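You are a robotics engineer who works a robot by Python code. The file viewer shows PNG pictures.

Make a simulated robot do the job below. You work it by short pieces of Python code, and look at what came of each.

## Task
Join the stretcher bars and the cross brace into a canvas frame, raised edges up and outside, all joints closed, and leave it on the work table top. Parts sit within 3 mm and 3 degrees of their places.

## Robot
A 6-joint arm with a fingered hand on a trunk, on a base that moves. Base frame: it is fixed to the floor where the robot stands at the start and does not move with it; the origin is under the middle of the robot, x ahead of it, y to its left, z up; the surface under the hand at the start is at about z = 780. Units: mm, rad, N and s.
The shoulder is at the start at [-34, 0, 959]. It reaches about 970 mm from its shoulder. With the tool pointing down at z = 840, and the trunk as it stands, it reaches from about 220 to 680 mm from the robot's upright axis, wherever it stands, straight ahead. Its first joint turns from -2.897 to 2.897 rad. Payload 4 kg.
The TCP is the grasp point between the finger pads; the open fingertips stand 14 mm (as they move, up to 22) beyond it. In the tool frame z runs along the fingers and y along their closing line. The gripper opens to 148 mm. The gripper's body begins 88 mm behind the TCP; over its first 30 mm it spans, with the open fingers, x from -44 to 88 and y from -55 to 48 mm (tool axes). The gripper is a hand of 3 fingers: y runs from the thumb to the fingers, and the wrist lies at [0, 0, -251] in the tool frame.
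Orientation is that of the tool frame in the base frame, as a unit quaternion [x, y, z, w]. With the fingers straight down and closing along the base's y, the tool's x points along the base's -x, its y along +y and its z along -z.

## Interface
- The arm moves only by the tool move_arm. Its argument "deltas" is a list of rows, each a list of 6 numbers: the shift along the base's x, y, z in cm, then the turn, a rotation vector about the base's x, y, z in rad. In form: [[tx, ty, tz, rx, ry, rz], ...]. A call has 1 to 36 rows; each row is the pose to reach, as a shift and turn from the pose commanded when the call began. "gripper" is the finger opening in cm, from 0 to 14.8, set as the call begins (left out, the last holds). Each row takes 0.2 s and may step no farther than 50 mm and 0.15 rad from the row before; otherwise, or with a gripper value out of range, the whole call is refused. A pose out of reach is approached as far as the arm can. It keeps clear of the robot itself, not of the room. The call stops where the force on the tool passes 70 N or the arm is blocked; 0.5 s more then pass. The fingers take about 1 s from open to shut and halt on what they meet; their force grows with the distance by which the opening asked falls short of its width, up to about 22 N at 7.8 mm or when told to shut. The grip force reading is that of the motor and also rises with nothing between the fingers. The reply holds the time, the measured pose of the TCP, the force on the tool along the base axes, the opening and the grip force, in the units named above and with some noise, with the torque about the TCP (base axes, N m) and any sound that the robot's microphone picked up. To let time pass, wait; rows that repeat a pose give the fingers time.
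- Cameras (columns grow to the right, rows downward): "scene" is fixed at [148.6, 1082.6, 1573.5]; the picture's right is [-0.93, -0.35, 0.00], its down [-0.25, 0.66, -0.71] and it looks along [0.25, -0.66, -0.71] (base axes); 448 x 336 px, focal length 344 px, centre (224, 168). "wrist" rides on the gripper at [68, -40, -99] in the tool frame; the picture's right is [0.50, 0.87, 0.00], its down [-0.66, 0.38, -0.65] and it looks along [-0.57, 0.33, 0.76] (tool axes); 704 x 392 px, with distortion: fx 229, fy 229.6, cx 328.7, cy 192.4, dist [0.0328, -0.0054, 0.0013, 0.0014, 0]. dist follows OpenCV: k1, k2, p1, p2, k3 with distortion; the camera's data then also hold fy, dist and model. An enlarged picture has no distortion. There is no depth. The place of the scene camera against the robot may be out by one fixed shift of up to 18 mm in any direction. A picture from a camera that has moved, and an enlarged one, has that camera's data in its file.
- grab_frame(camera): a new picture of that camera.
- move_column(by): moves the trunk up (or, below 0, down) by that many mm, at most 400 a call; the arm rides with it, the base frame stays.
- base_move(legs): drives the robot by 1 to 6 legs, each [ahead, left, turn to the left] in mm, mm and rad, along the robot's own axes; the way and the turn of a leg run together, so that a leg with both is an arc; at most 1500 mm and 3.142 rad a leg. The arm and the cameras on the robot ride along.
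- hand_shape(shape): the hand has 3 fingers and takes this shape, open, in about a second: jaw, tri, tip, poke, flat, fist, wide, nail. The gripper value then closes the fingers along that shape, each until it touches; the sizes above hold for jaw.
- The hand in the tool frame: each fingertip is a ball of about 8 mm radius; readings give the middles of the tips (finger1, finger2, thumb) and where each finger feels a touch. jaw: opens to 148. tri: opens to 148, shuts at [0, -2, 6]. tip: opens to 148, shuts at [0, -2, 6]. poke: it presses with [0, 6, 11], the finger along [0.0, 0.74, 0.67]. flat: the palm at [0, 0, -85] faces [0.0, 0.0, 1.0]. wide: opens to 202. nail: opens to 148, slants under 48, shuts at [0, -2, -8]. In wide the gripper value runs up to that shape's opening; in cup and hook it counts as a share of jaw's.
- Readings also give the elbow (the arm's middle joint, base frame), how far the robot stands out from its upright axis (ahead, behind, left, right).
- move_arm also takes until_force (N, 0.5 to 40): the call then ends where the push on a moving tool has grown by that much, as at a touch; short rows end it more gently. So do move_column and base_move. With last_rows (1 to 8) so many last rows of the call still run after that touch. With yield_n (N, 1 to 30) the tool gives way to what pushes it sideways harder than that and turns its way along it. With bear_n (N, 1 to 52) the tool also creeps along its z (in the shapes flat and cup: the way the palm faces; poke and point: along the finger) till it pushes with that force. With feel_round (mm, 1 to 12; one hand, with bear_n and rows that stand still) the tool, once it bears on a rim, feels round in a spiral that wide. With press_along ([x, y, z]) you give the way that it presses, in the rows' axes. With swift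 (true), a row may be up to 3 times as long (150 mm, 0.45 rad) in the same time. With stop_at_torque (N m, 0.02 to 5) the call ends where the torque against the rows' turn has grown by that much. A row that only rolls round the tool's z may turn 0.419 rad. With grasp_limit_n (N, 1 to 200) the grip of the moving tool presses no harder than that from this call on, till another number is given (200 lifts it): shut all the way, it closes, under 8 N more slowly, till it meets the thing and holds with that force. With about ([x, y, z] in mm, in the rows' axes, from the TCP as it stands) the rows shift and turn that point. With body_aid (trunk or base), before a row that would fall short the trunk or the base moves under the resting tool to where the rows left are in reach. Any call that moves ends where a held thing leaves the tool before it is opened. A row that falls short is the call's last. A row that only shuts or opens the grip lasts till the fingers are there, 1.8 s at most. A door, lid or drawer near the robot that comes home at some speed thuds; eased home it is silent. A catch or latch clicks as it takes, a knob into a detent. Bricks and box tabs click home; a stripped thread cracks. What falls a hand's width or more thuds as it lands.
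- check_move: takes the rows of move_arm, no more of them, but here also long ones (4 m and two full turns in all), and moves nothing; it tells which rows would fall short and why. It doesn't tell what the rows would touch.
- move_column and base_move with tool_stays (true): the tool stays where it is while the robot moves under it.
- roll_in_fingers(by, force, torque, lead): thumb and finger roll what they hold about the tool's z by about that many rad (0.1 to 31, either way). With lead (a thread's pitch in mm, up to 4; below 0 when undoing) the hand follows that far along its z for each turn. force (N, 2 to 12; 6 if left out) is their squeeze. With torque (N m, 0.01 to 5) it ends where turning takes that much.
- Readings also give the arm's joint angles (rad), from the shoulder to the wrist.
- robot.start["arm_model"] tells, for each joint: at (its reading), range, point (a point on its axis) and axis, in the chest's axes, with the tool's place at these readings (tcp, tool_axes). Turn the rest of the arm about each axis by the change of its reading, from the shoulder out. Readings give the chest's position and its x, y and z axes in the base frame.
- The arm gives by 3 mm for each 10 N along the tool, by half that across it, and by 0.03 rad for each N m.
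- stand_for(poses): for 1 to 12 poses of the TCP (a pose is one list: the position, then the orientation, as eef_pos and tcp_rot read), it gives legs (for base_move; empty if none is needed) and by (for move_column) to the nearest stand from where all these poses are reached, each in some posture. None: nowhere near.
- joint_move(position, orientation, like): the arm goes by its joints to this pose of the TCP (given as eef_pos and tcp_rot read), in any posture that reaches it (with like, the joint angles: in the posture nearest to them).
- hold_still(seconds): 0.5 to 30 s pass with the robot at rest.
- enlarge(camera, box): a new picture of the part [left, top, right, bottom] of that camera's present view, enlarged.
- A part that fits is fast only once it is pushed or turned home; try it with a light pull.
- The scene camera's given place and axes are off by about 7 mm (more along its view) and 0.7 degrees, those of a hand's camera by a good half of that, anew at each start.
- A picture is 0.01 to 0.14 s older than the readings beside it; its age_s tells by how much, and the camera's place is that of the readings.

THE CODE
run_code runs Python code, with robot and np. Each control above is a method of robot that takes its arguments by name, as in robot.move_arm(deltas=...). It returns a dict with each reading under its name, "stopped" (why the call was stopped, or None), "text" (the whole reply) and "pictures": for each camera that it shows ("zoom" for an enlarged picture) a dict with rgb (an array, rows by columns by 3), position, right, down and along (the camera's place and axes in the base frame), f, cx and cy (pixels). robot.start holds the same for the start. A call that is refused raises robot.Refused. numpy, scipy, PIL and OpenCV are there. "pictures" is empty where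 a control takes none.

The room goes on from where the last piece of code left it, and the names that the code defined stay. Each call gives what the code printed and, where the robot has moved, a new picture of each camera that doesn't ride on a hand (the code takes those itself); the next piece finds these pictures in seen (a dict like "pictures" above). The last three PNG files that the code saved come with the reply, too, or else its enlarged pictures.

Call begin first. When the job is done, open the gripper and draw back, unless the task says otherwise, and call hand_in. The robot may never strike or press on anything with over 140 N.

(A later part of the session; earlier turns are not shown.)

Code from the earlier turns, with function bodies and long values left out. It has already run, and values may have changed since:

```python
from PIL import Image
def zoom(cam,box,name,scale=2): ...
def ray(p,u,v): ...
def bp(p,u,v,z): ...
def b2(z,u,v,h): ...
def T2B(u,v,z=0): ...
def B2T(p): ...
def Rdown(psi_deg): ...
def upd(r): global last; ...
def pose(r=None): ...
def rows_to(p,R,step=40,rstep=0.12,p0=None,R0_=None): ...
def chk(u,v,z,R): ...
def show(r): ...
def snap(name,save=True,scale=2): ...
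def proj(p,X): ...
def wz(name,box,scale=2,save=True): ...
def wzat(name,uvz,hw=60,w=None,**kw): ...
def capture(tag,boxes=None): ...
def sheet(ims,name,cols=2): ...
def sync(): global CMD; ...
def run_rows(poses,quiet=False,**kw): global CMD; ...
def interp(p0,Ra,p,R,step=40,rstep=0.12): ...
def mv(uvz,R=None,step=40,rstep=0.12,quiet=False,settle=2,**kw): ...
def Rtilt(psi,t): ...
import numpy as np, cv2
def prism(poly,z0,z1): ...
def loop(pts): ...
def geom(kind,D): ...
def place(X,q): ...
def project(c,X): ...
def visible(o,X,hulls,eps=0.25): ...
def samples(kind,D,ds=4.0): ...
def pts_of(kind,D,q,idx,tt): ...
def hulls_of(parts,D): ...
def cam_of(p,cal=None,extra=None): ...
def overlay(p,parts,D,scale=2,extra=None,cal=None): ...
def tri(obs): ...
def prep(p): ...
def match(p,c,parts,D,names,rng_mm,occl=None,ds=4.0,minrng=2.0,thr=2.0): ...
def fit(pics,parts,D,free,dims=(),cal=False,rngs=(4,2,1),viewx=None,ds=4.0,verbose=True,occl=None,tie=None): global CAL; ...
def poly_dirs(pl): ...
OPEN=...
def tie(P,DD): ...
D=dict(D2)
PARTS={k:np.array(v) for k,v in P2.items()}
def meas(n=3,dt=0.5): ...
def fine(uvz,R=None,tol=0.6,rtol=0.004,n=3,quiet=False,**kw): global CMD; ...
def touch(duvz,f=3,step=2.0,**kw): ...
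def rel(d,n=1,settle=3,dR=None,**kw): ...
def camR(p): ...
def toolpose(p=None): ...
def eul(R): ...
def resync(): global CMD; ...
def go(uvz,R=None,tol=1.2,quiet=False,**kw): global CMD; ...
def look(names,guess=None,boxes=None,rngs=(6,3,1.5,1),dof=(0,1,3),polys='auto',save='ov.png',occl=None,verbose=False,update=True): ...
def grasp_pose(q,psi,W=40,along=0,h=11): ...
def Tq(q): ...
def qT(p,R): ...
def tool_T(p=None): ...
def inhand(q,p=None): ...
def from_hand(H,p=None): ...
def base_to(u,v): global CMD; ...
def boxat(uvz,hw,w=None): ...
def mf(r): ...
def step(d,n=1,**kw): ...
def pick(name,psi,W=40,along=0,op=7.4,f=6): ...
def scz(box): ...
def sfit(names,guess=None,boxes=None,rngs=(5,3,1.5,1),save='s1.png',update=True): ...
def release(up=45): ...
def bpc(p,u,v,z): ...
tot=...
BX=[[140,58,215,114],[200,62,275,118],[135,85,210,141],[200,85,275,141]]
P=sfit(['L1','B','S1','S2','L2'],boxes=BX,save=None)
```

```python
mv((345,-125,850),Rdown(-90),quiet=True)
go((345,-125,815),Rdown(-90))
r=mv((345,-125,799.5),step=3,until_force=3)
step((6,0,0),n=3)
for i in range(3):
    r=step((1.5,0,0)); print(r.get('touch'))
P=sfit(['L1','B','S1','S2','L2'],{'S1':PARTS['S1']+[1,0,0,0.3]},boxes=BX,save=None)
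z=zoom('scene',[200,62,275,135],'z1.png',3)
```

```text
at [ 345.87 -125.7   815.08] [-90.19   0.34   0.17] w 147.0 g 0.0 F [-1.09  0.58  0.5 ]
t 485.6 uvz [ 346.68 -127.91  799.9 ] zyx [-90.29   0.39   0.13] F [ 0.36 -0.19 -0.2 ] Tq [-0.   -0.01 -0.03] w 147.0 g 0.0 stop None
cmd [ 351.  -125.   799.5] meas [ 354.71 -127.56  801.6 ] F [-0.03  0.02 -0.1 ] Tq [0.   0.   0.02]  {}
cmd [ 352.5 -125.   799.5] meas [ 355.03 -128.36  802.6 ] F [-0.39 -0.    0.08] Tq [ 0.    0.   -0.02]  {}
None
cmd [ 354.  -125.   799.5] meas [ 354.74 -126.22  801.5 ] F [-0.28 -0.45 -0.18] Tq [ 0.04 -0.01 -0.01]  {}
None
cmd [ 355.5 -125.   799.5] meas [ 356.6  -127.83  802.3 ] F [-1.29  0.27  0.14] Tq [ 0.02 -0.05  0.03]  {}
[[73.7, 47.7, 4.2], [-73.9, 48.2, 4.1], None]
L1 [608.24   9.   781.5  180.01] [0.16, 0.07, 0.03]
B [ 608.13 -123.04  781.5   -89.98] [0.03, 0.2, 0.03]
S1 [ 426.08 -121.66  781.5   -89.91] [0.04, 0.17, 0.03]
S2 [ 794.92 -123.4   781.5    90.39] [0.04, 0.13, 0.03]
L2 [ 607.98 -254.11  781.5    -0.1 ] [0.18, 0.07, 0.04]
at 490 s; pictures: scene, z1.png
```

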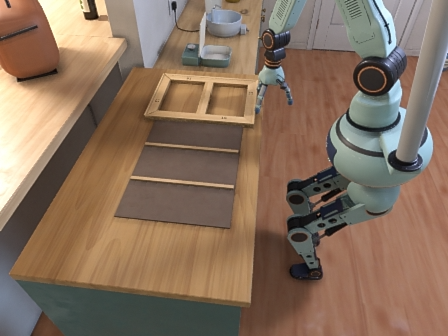

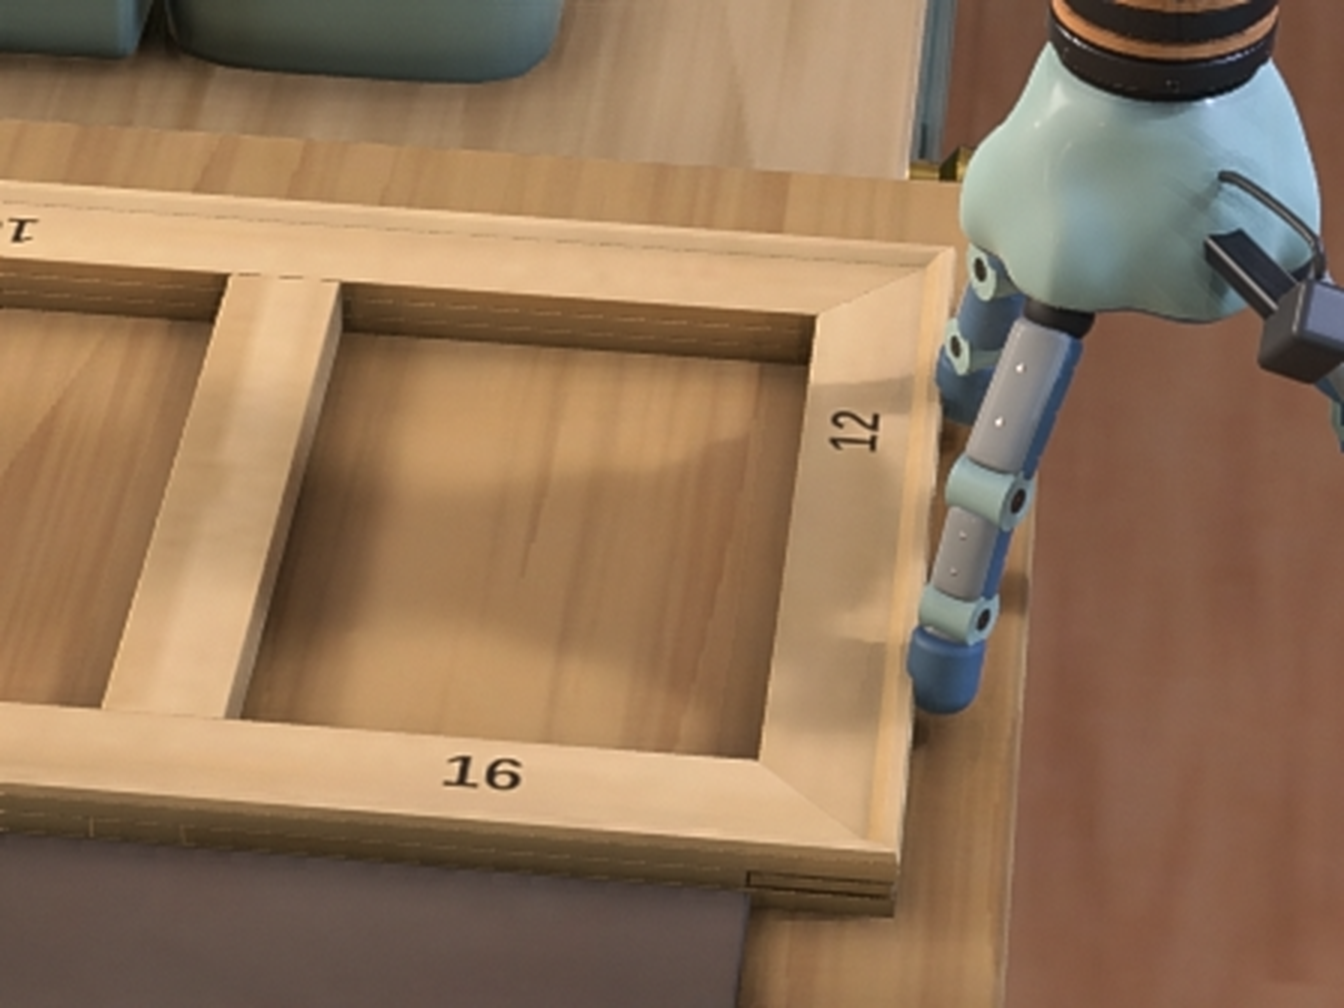

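```python
step((-7,0,0),n=2); rel((0,0,70),n=4,quiet=True)
mv((560,-50,890),Rdown(-90),quiet=True)
base_to(118,-80)
print(chk(790,-125,799,Rdown(-90))['text'])
mv((790,-123,860),Rdown(-90),quiet=True)
go((790,-123,825),Rdown(-90))
r=mv((790,-123,800),step=3,until_force=3)
w=snap('a3')
P=sfit(['L1','B','S1','S2','L2'],boxes=BX,save=None,update=False)
```

```text
cmd [ 348.5 -125.   799.5] meas [ 351.05 -126.12  801.7 ] F [-0.3   0.13  0.15] Tq [-0.06  0.   -0.01]  {}
t 496.1 uvz [ 594.47 -186.13  893.2 ] zyx [-90.45   0.39   0.13] F [ 0.46 -0.22 -1.  ] Tq [ 0.03  0.   -0.01] w 146.6 g 0.1 stop None
base [123.64 -72.61] -0.23442135783407747
every row is in reach
fingertips at the last pose, as now bent (base frame): [[819.0, 151.0, 793.0], [853.0, 13.0, 793.0], [717.0, 52.0, 793.0]]
at [ 789.93 -122.45  823.7 ] [-89.8    0.28  -0.31] w 146.6 g 0.0 F [ 0.07 -0.12 -0.3 ]
t 503.3 uvz [ 790.36 -122.95  797.9 ] zyx [-89.97   0.36  -0.28] F [-0.17 -1.09  0.7 ] Tq [ 0.01 -0.    0.03] w 146.6 g 0.0 stop None
L1 [608.25   8.91 781.5  179.99] [0.17, 0.06, 0.03]
B [ 608.29 -122.74  781.5   -89.99] [0.03, 0.21, 0.03]
S1 [ 426.24 -121.73  781.5   -89.95] [0.04, 0.17, 0.03]
S2 [ 795.06 -123.59  781.5    90.48] [0.05, 0.13, 0.04]
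L2 [ 609.89 -254.05  781.5    -0.09] [0.16, 0.08, 0.04]
at 503 s; pictures: scene, a3.png
```

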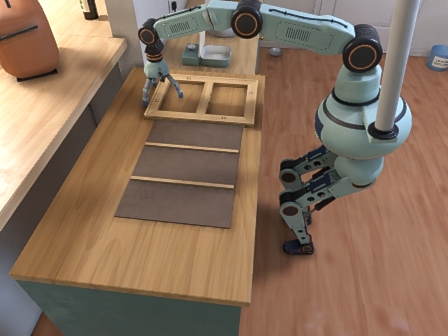

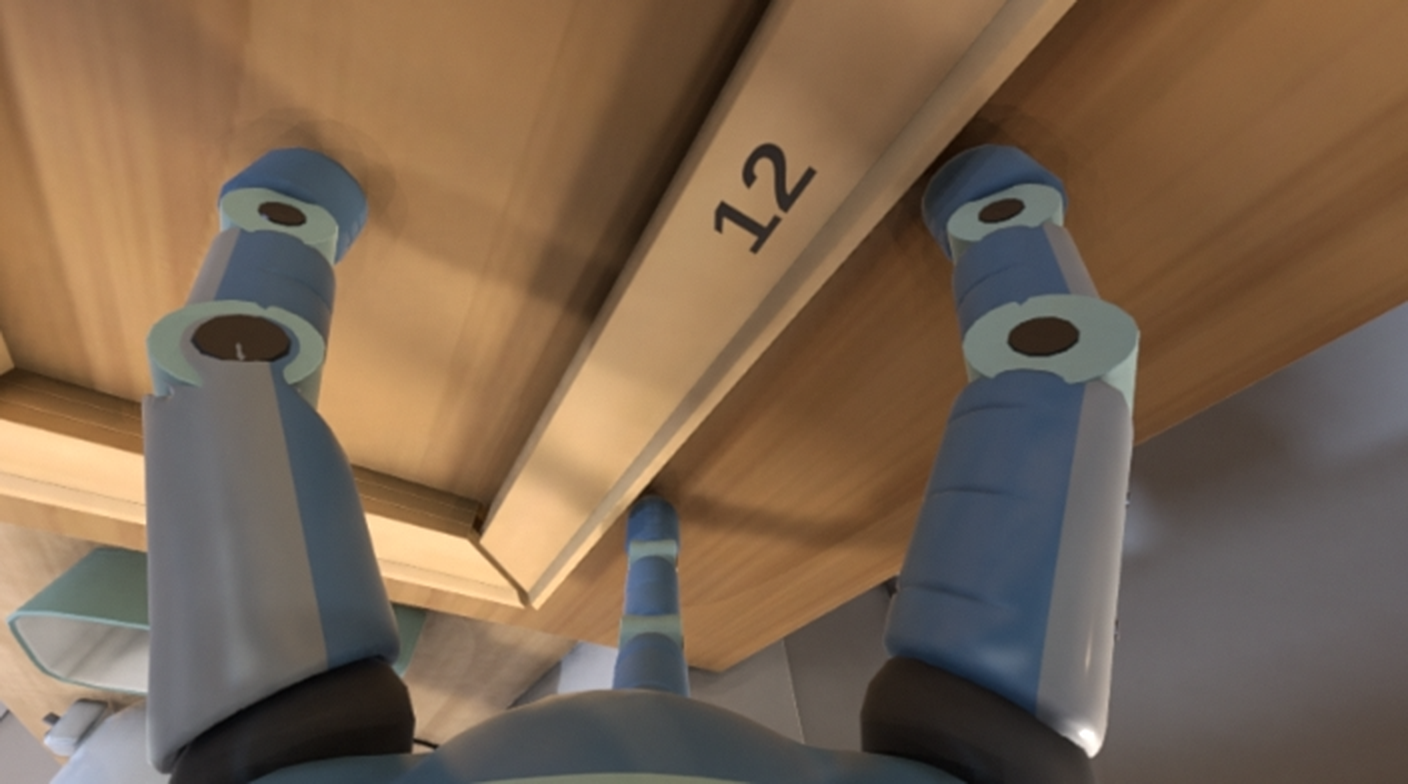

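```python
step((-7,0,1),n=3)
for i in range(8):
    r=step((-1.2,0,0)); print(r.get('touch'))
    if mf(r)[0]>1.0: break
P=sfit(['L1','B','S1','S2','L2'],{'S2':[791.5,-123,781.5,90]},boxes=BX,save=None,update=False)
z1=wz('z1',boxat((790,-255,800),59),save=False)
z2=scz([135,95,191,137]); sheet([z1['rgb'],cv2.resize(z2['rgb'],(520,390))],'s1.png')
```

```text
cmd [ 783. -123.  801.] meas [ 784.42 -122.8   798.5 ] F [ 0.17  0.12 -0.18] Tq [0.   0.04 0.  ]  {}
cmd [ 781.8 -123.   801. ] meas [ 781.94 -122.79  798.9 ] F [-0.08 -0.2   0.21] Tq [ 0.01 -0.01  0.02]  {}
None
cmd [ 780.6 -123.   801. ] meas [ 781.75 -123.16  799.3 ] F [0.27 0.26 0.2 ] Tq [ 0.05 -0.    0.03]  {}
None
cmd [ 779.4 -123.   801. ] meas [ 779.28 -121.92  798.7 ] F [0.45 0.26 0.11] Tq [ 0.01  0.01 -0.04]  {}
None
cmd [ 778.2 -123.   801. ] meas [ 778.57 -121.43  799.2 ] F [ 0.27 -0.26  0.03] Tq [0.   0.01 0.01]  {}
None
cmd [ 777. -123.  801.] meas [ 776.87 -123.68  799.8 ] F [ 0.35 -0.1   0.43] Tq [-0.01 -0.04 -0.02]  {}
[[69.5, 34.3, 1.4], None, None]
cmd [ 775.8 -123.   801. ] meas [ 776.34 -122.11  798.6 ] F [ 1.1  -0.15  0.29] Tq [ 0.01 -0.02 -0.06]  {}
[[71.6, 35.1, 1.1], [-68.9, 34.2, 0.3], None]
L1 [608.09   8.93 781.5  179.98] [0.17, 0.06, 0.03]
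B [ 608.28 -122.98  781.5   -89.98] [0.03, 0.2, 0.03]
S1 [ 425.7  -121.73  781.5   -89.85] [0.04, 0.17, 0.03]
S2 [ 790.3  -124.85  781.5    90.24] [0.05, 0.19, 0.04]
L2 [ 609.19 -254.14  781.5    -0.08] [0.17, 0.08, 0.05]
at 510 s; pictures: scene, s1.png
```

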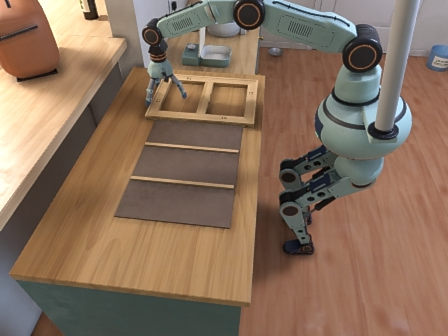

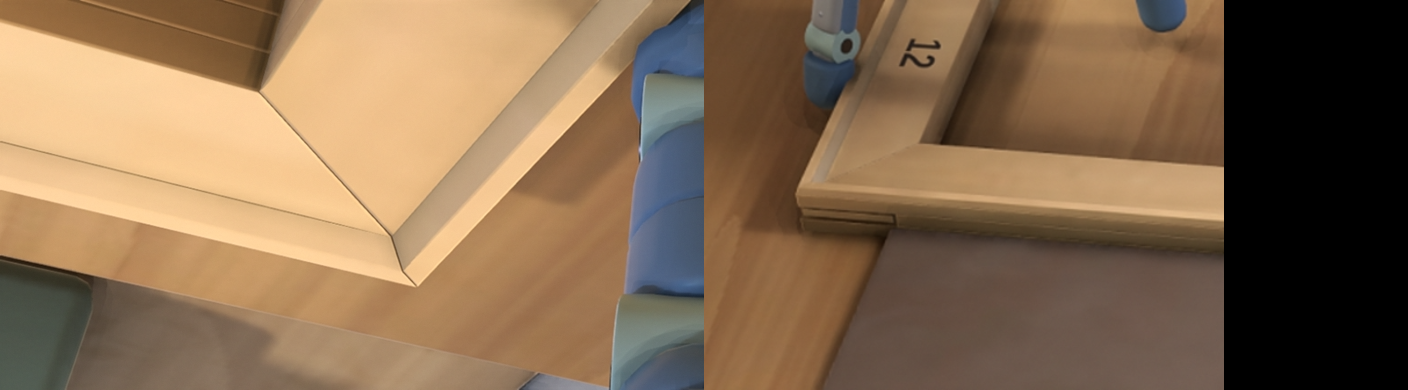

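```python
step((-0.7,0,0)); step((8,0,0),n=2); rel((0,0,70),n=4,quiet=True)
mv((700,-123,930),Rdown(-60),quiet=True)
PARTS.update(L1=np.array([608.,8.9,781.5,180]),B=np.array([608.,-123,781.5,-90]),S1=np.array([425.5,-123,781.5,-90]),S2=np.array([790.5,-123,781.5,90]),L2=np.array([608.,-255.5,781.5,0]))
def inspect():
    ims=[];allp=[]
    for tag,uvz,psi,t,pts in [('i1',(740,-123,990),-30,22,[(791,8),(791,-255)]),('i2',(600,-123,990),-30,25,[(608,-11),(608,-236)]),('i3',(450,-123,990),-30,22,[(425,8),(425,-255)])]:
        mv(uvz,Rtilt(psi,t),quiet=True); upd(robot.hold_still(seconds=0.7))
        w=snap(tag,save=False); ps=[w,wz('_',[180,0,480,167],save=False),wz('_',[180,130,480,297],save=False)]
        for u,v in pts:
            z=wz('_',boxat((u,v,800),59,w),save=False); ims.append(z['rgb']); ps.append(z)
        for p in ps: p['grp']=tag; p['polys']=OPEN
        allp+=ps
    sheet(ims,'s1.png'); return allp
allp=inspect()
P,_=fit(allp,PARTS,D,{n:[0,1,3] for n in('L1','L2','S1','S2','B')},rngs=(3,2,1,0.7,0.5),viewx=(0.2,0.0006))
for n in('L1','L2','S1','S2','B'): print(n,P[n])
sheet([overlay(p,P,D,1,fit.ex[p['grp']]) for p in allp[::5]],'ov.png')
```

```text
cmd [ 775.1 -123.   801. ] meas [ 774.33 -123.97  799.  ] F [1.51 0.09 0.31] Tq [ 0.02  0.   -0.02]  {}
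cmd [ 783.1 -123.   801. ] meas [ 782.77 -124.03  798.8 ] F [ 0.1  -0.29 -0.03] Tq [-0.02  0.01  0.01]  {}
rng 3 n 10357 med 0.319 inl 0.8
rng 2 n 11011 med 0.263 inl 0.9
rng 1 n 10894 med 0.247 inl 0.92
rng 0.7 n 10886 med 0.244 inl 0.92
rng 0.5 n 10868 med 0.244 inl 0.92
L1 [606.22   8.88 781.5  180.02]
L2 [ 605.27 -255.98  781.5     0.09]
S1 [ 422.41 -123.64  781.5   -90.  ]
S2 [ 788.75 -123.83  781.5    89.98]
B [ 606.11 -123.44  781.5   -89.98]
at 522 s; pictures: scene, s1.png, ov.png
```

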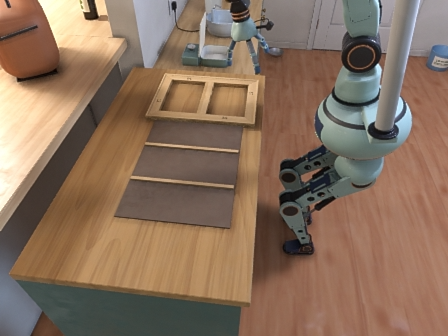

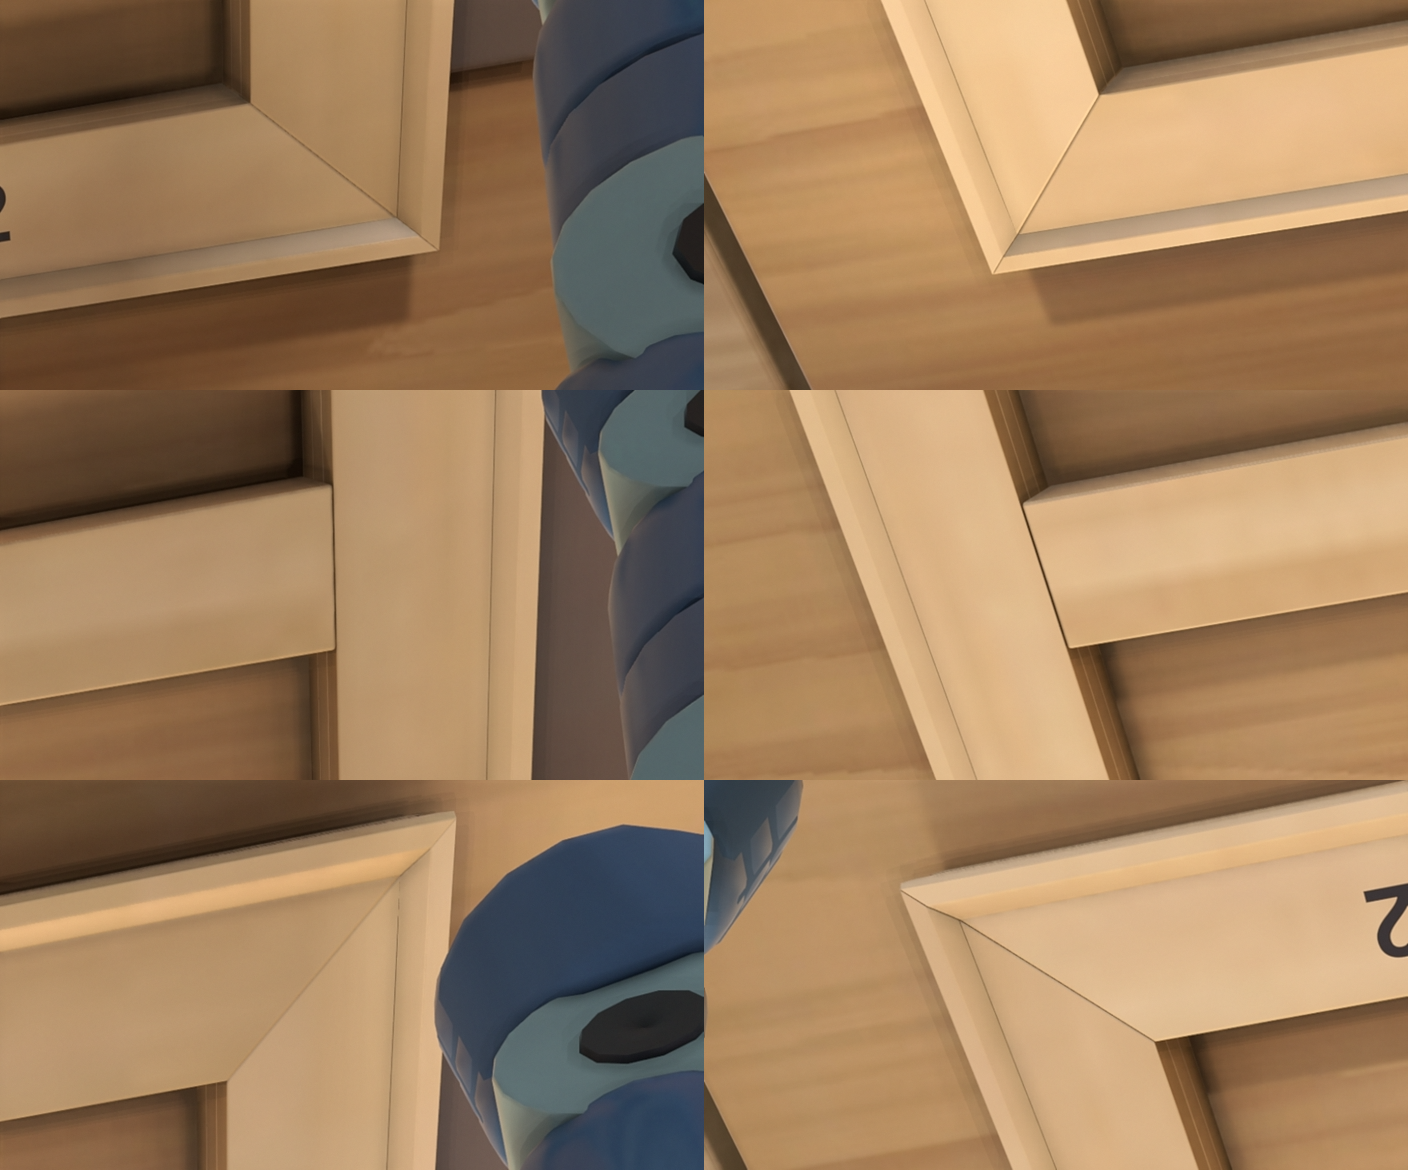

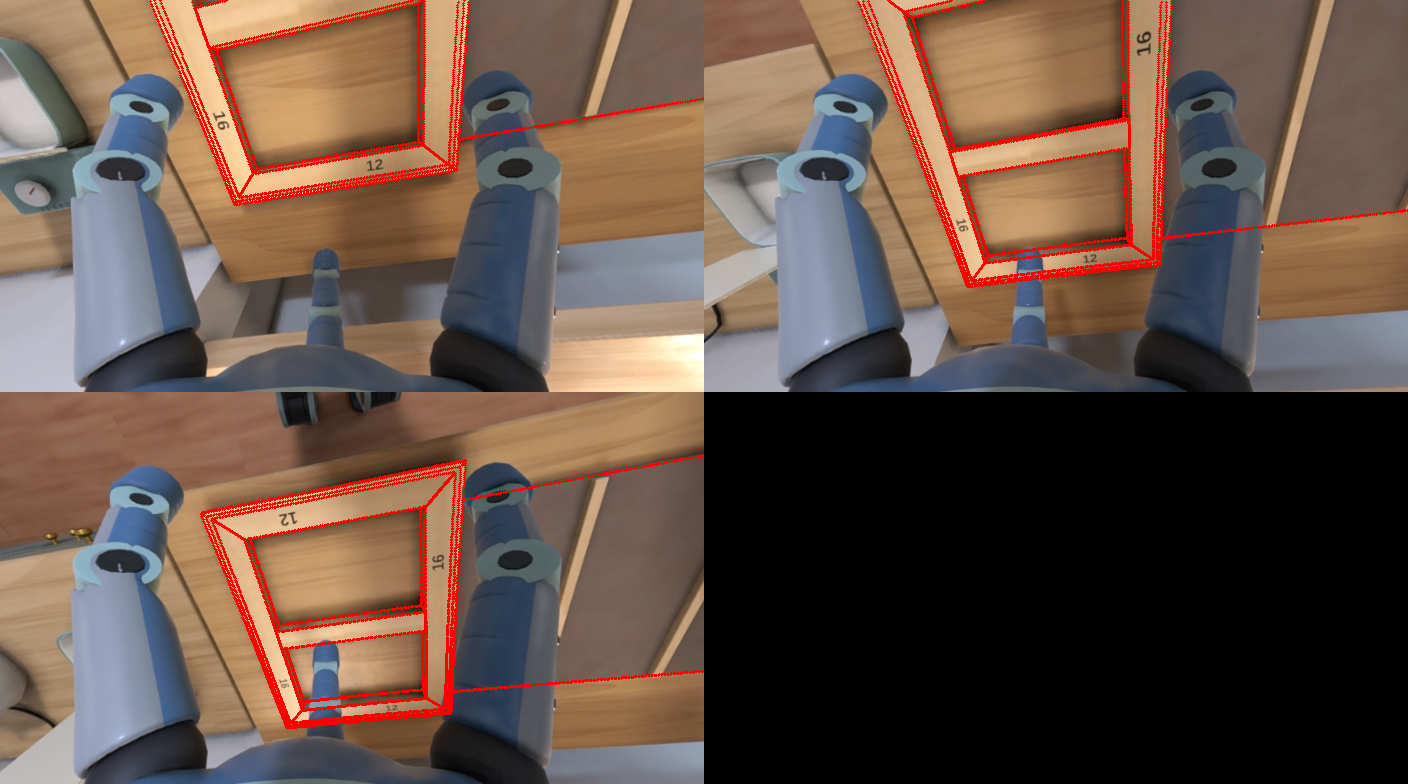

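```python
PARTS.update(P)
zz=scz([110,110,250,235]); zz0=zz
# stick position from the calibrated scene camera
Image.fromarray(zz['rgb']).resize((zz['rgb'].shape[1]*3,zz['rgb'].shape[0]*3),Image.LANCZOS).save('z1.png')
c=cam_of(zz); print(project(c,np.array([[610,v,796.25] for v in (315,320,325,330,335,340,345)]))[0]*3)
Pm,_=fit([zz,scz([110,170,185,226]),scz([180,175,255,231])],PARTS,D,{'M':[0,1,3]},rngs=(3,2,1),verbose=False); print(Pm['M']); PARTS['M']=Pm['M']
mv((610,275,900),Rdown(0),gripper=12)
w=snap('a3')
```

```text
[[688.92 540.67]
 [686.23 550.14]
 [683.53 559.68]
 [680.81 569.29]
 [678.07 578.95]
 [675.31 588.69]
 [672.54 598.48]]
[608.26 252.86 787.49   0.02]
t 524.8 uvz [593.69 275.05 878.3 ] zyx [-10.41  -4.65   5.36] F [ 0.22  0.05 -0.8 ] Tq [ 0.02 -0.01  0.02] w 118.2 g 0.1 stop None
at 525 s; pictures: scene, z1.png, a3.png
```

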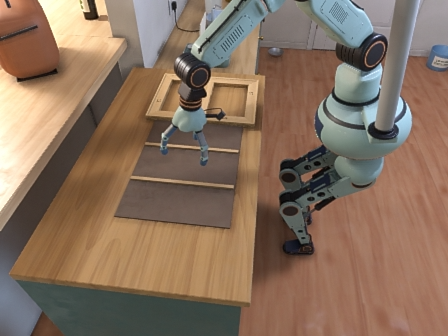

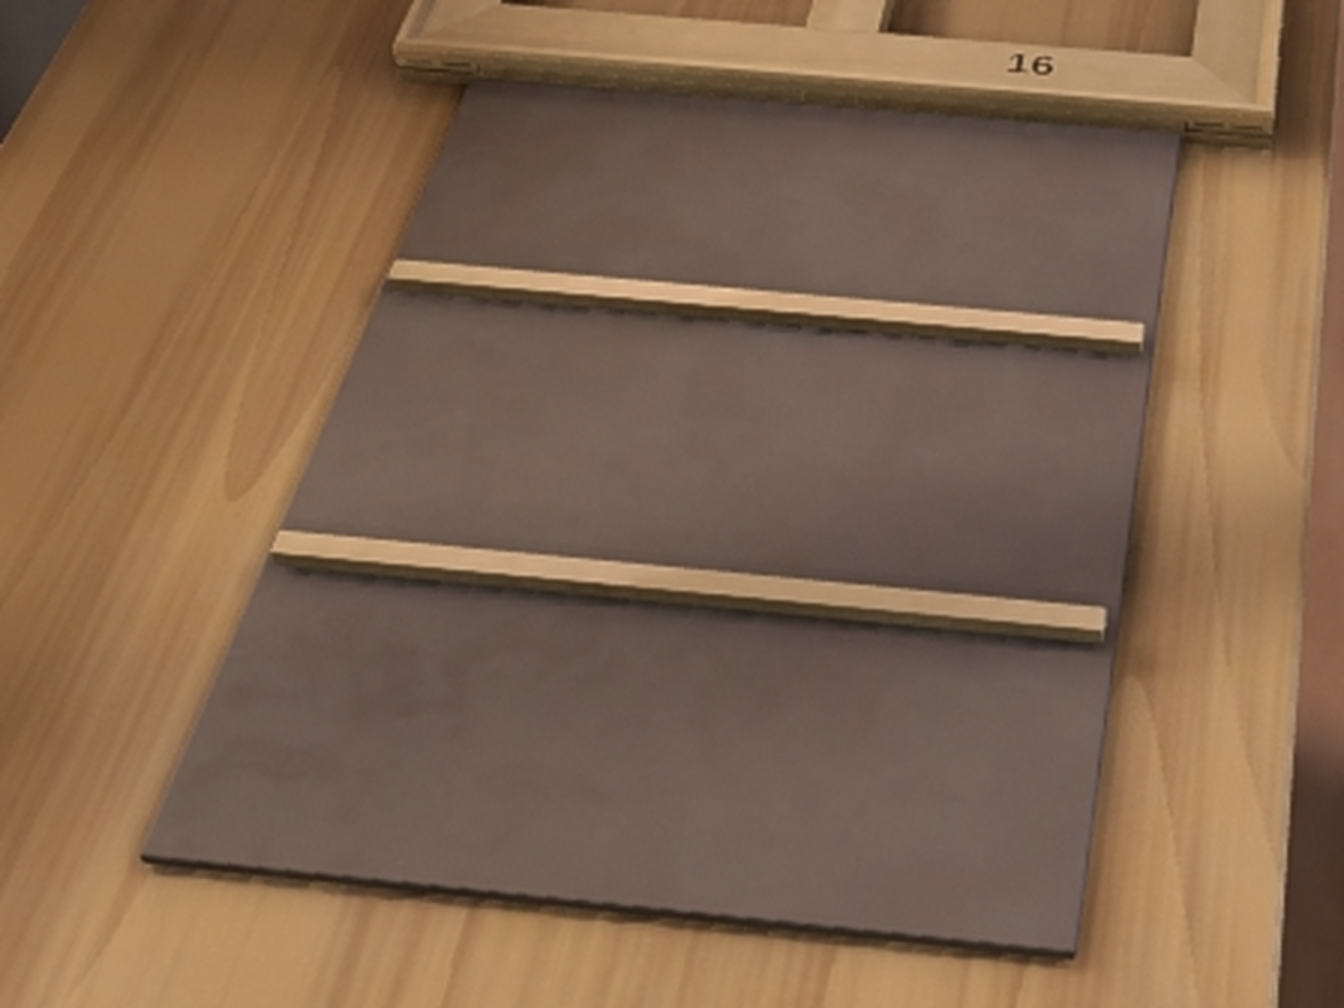

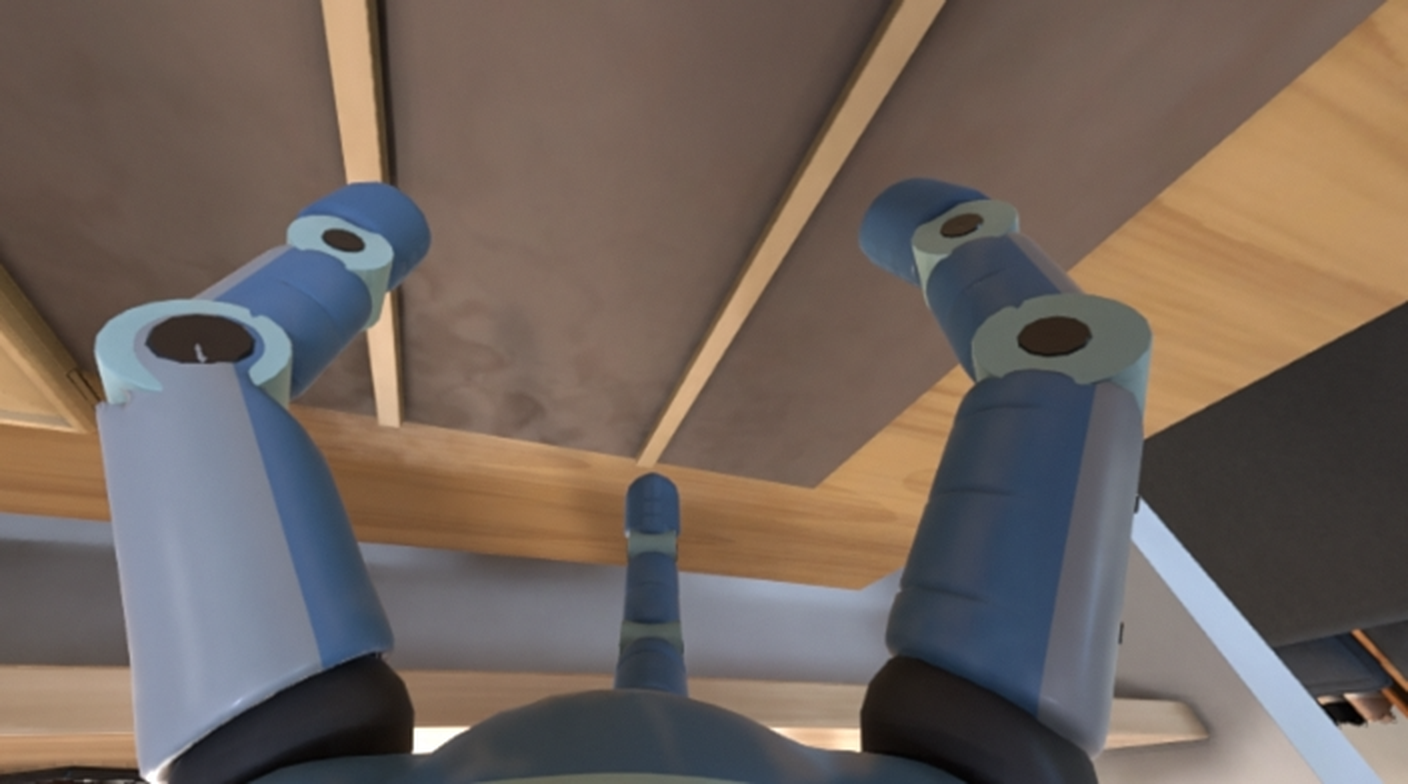

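```python
CMD=resync()
go((610,277,860),Rdown(0))
go((610,277,820),Rdown(0))
r=mv((610,277,804.5),step=2,until_force=2.5)
if not r['stopped']:
    step((0,6,0),n=3)
    for i in range(5):
        r=step((0,2,0)); print(r.get('touch'))
        if abs(mf(r)[1])>5: break
    step((0,-6,0),n=2)
rel((0,0,80),n=4,quiet=True)
go((520,150,1000),Rdown(-30),gripper=14.8)
z=zoom('scene',[105,60,275,235],'z1.png',3)
```

```text
at [610.74 277.52 860.23] [-0.11 -0.15 -0.19] w 118.2 g 0.1 F [ 0.53  0.07 -0.1 ]
at [610.52 275.65 821.35] [-0.13 -0.05 -0.17] w 118.2 g 0.0 F [-0.39  0.51  0.3 ]
t 532.6 uvz [609.75 274.53 805.7 ] zyx [-0.09 -0.1  -0.13] F [ 0.05  1.02 -1.2 ] Tq [ 0.02  0.03 -0.02] w 118.2 g 0.2 stop None
cmd [610.  283.  804.5] meas [609.97 279.94 805.  ] F [ 0.15  0.15 -0.17] Tq [-0.03 -0.    0.  ]  {}
cmd [610.  285.  804.5] meas [610.05 281.46 804.9 ] F [-0.06  0.33 -0.18] Tq [0.01 0.01 0.03]  {}
None
cmd [610.  287.  804.5] meas [610.34 285.1  803.  ] F [ 0.16 -0.06  0.34] Tq [0.03 0.05 0.01]  {}
None
cmd [610.  289.  804.5] meas [610.13 285.46 803.7 ] F [-0.1  -0.14  0.33] Tq [-0.01 -0.01  0.  ]  {}
None
cmd [610.  291.  804.5] meas [608.33 287.36 803.4 ] F [ 0.53 -2.17  0.43] Tq [-0.01 -0.01  0.05]  {}
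[[62.1, 39.3, 10.6], [-61.9, 39.9, 9.6], None]
cmd [610.  293.  804.5] meas [609.38 289.88 804.9 ] F [ 0.15 -2.46  0.44] Tq [-0.01 -0.01  0.05]  {}
[[60.7, 41.7, 10.9], [-61.8, 42.3, 11.0], None]
cmd [610.  287.  804.5] meas [609.71 283.4  804.4 ] F [-0.21 -0.35 -0.19] Tq [ 0.02 -0.04  0.  ]  {}
at [520.06 148.57 999.62] [-29.93  -0.2   -0.19] w 147.0 g 0.0 F [-0.61  0.05 -0.2 ]
at 545 s; pictures: scene, z1.png
```

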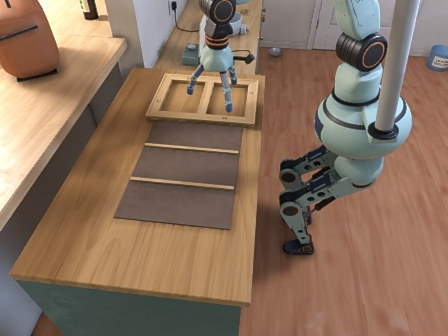

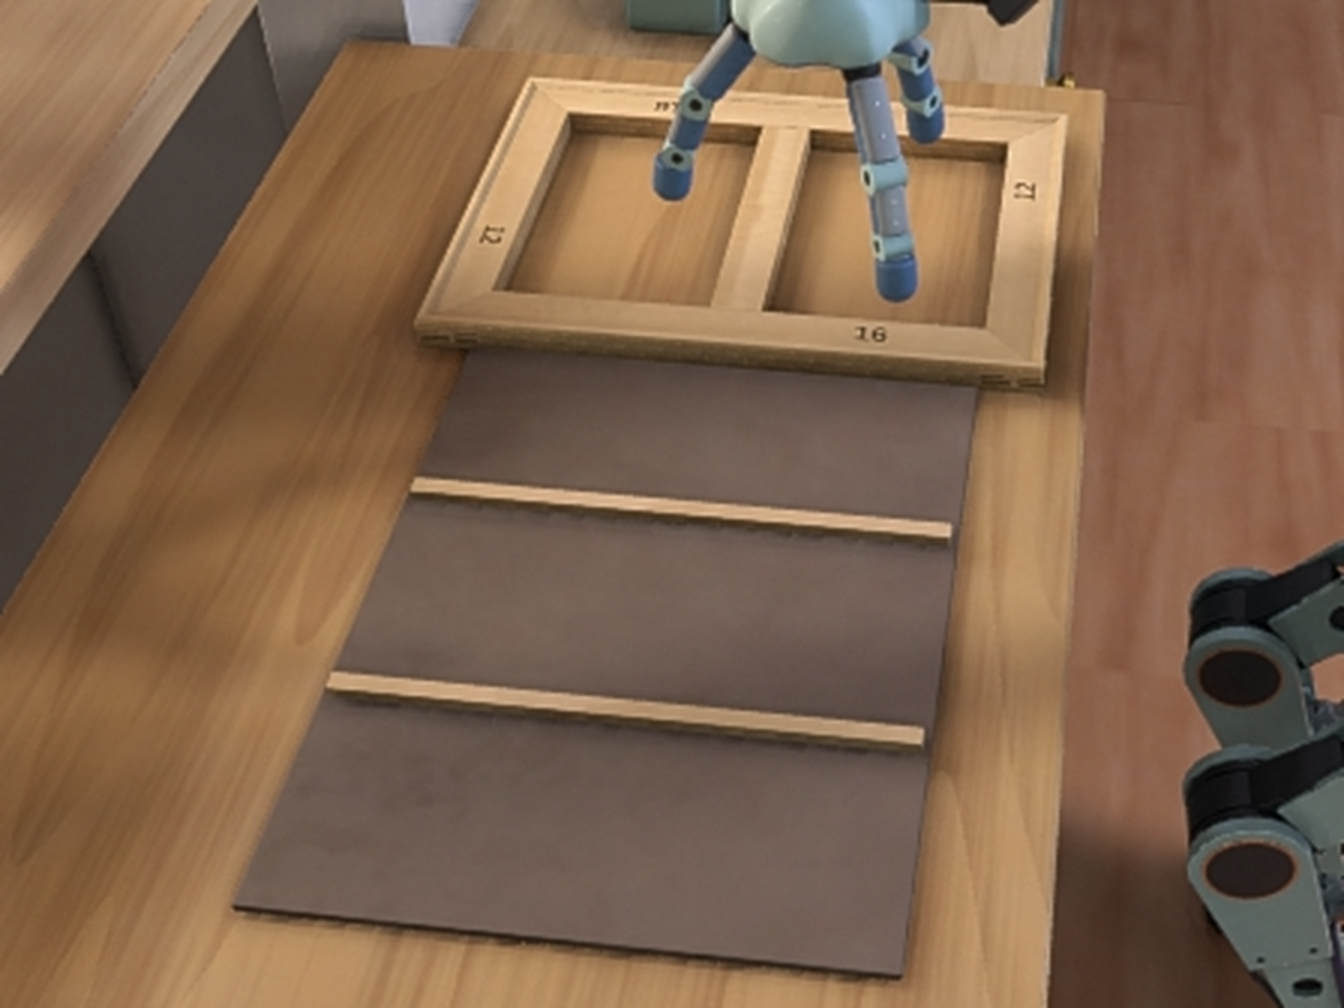

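```python
allp=[];ims=[]
for tag,uvz,psi,t in [('f1',(560,-60,1040),-30,22),('f2',(600,20,960),-110,15)]:
    go(uvz,Rtilt(psi,t),quiet=True); w=snap(tag,save=False); ps=[w,wz('_',[180,0,480,167],save=False),wz('_',[180,130,480,297],save=False)]
    for p in ps: p['grp']=tag; p['polys']=OPEN
    allp+=ps
G=dict(PARTS); G['M']=PARTS['M']+[0,3,0,0]
P,_=fit(allp,G,D,{n:[0,1,3] for n in('L1','L2','S1','S2','B','M')},rngs=(3,2,1,0.7),viewx=(0.2,0.0006),verbose=False)
c=(P['L1'][:2]+P['L2'][:2])/2
for n,e in dict(L1=(0,132.4,180),L2=(0,-132.4,0),S1=(-183,0,-90),S2=(183,0,90),B=(0,0,-90)).items(): print(n,'off mm',P[n][:2]-c-e[:2],'deg',round(P[n][3]-e[2],2))
print('mat',P['M'],'gap',P['M'][1]-D['MB']/2-P['L1'][1]-20)
sheet([allp[0]['rgb'],allp[3]['rgb'],allp[4]['rgb'],allp[5]['rgb']],'s1.png')
go((560,0,1060),Rdown(-30),quiet=True)
base_to(0,-70)
upd(robot.hold_still(seconds=2))
z=zoom('scene',[135,55,275,160],'z1.png',3)
```

```text
L1 off mm [0.78 0.2 ] deg -0.05
L2 off mm [-0.78 -0.2 ] deg -0.08
S1 off mm [-0.45  0.98] deg -0.0
S2 off mm [0.62 0.12] deg -0.14
B off mm [ 0.31 -0.11] deg -0.06
mat [607.51 255.45 787.49  -0.05] gap 1.3634881371167218
t 559.6 uvz [ 437.08    4.15 1060.9 ] zyx [-29.73   0.49   0.16] F [ 0.   0.  -0.2] Tq [-0.02 -0.04  0.  ] w 147.0 g 0.1 stop None
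base [ -0.74 -72.71] -0.005238239781747977
at 562 s; pictures: scene, s1.png, z1.png
```

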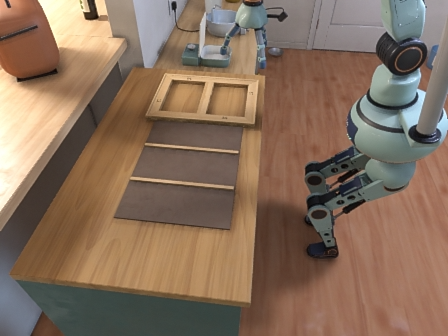

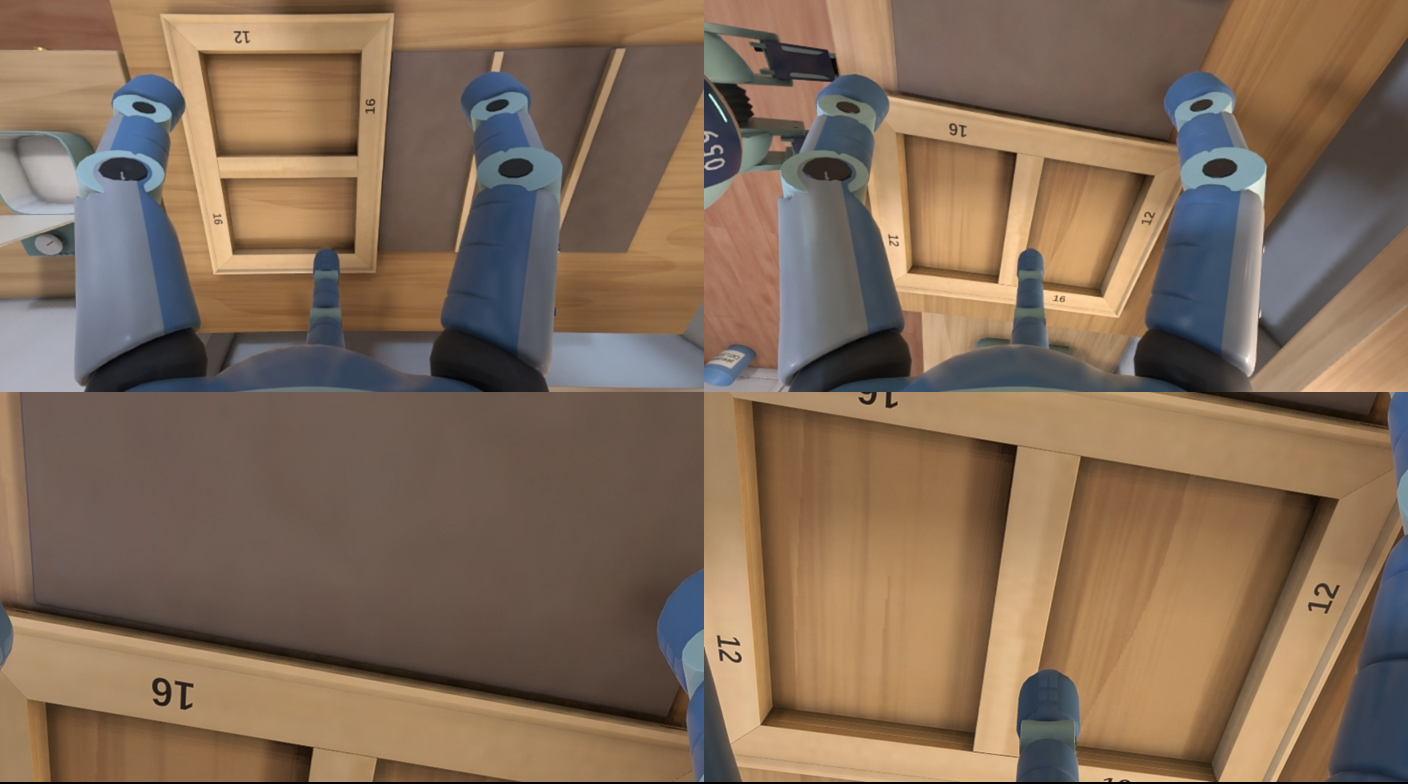

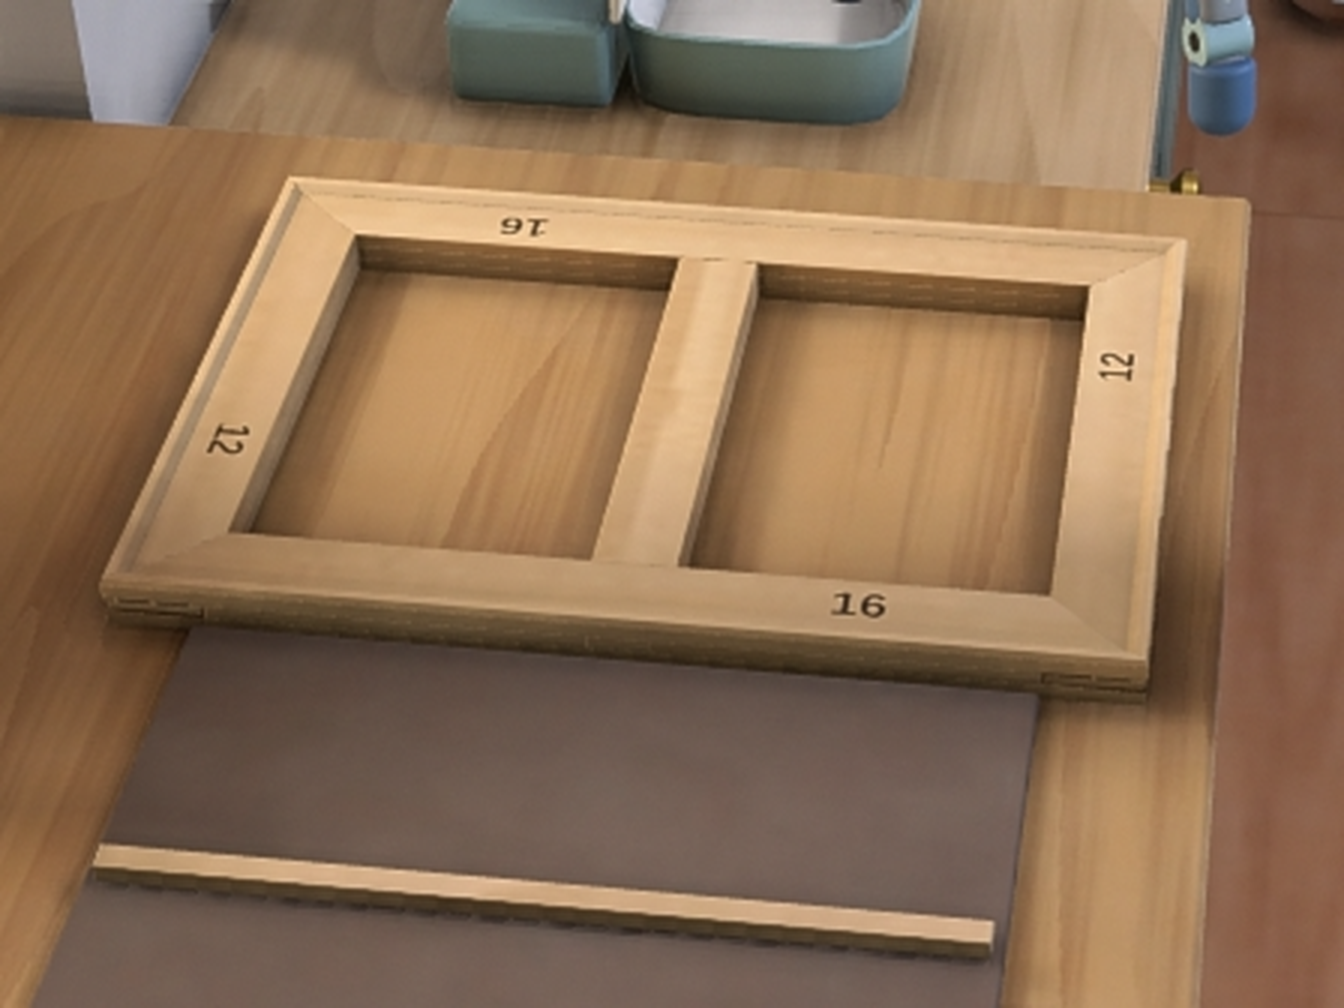

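Request:
hand_in()

```text
Handed in.
```

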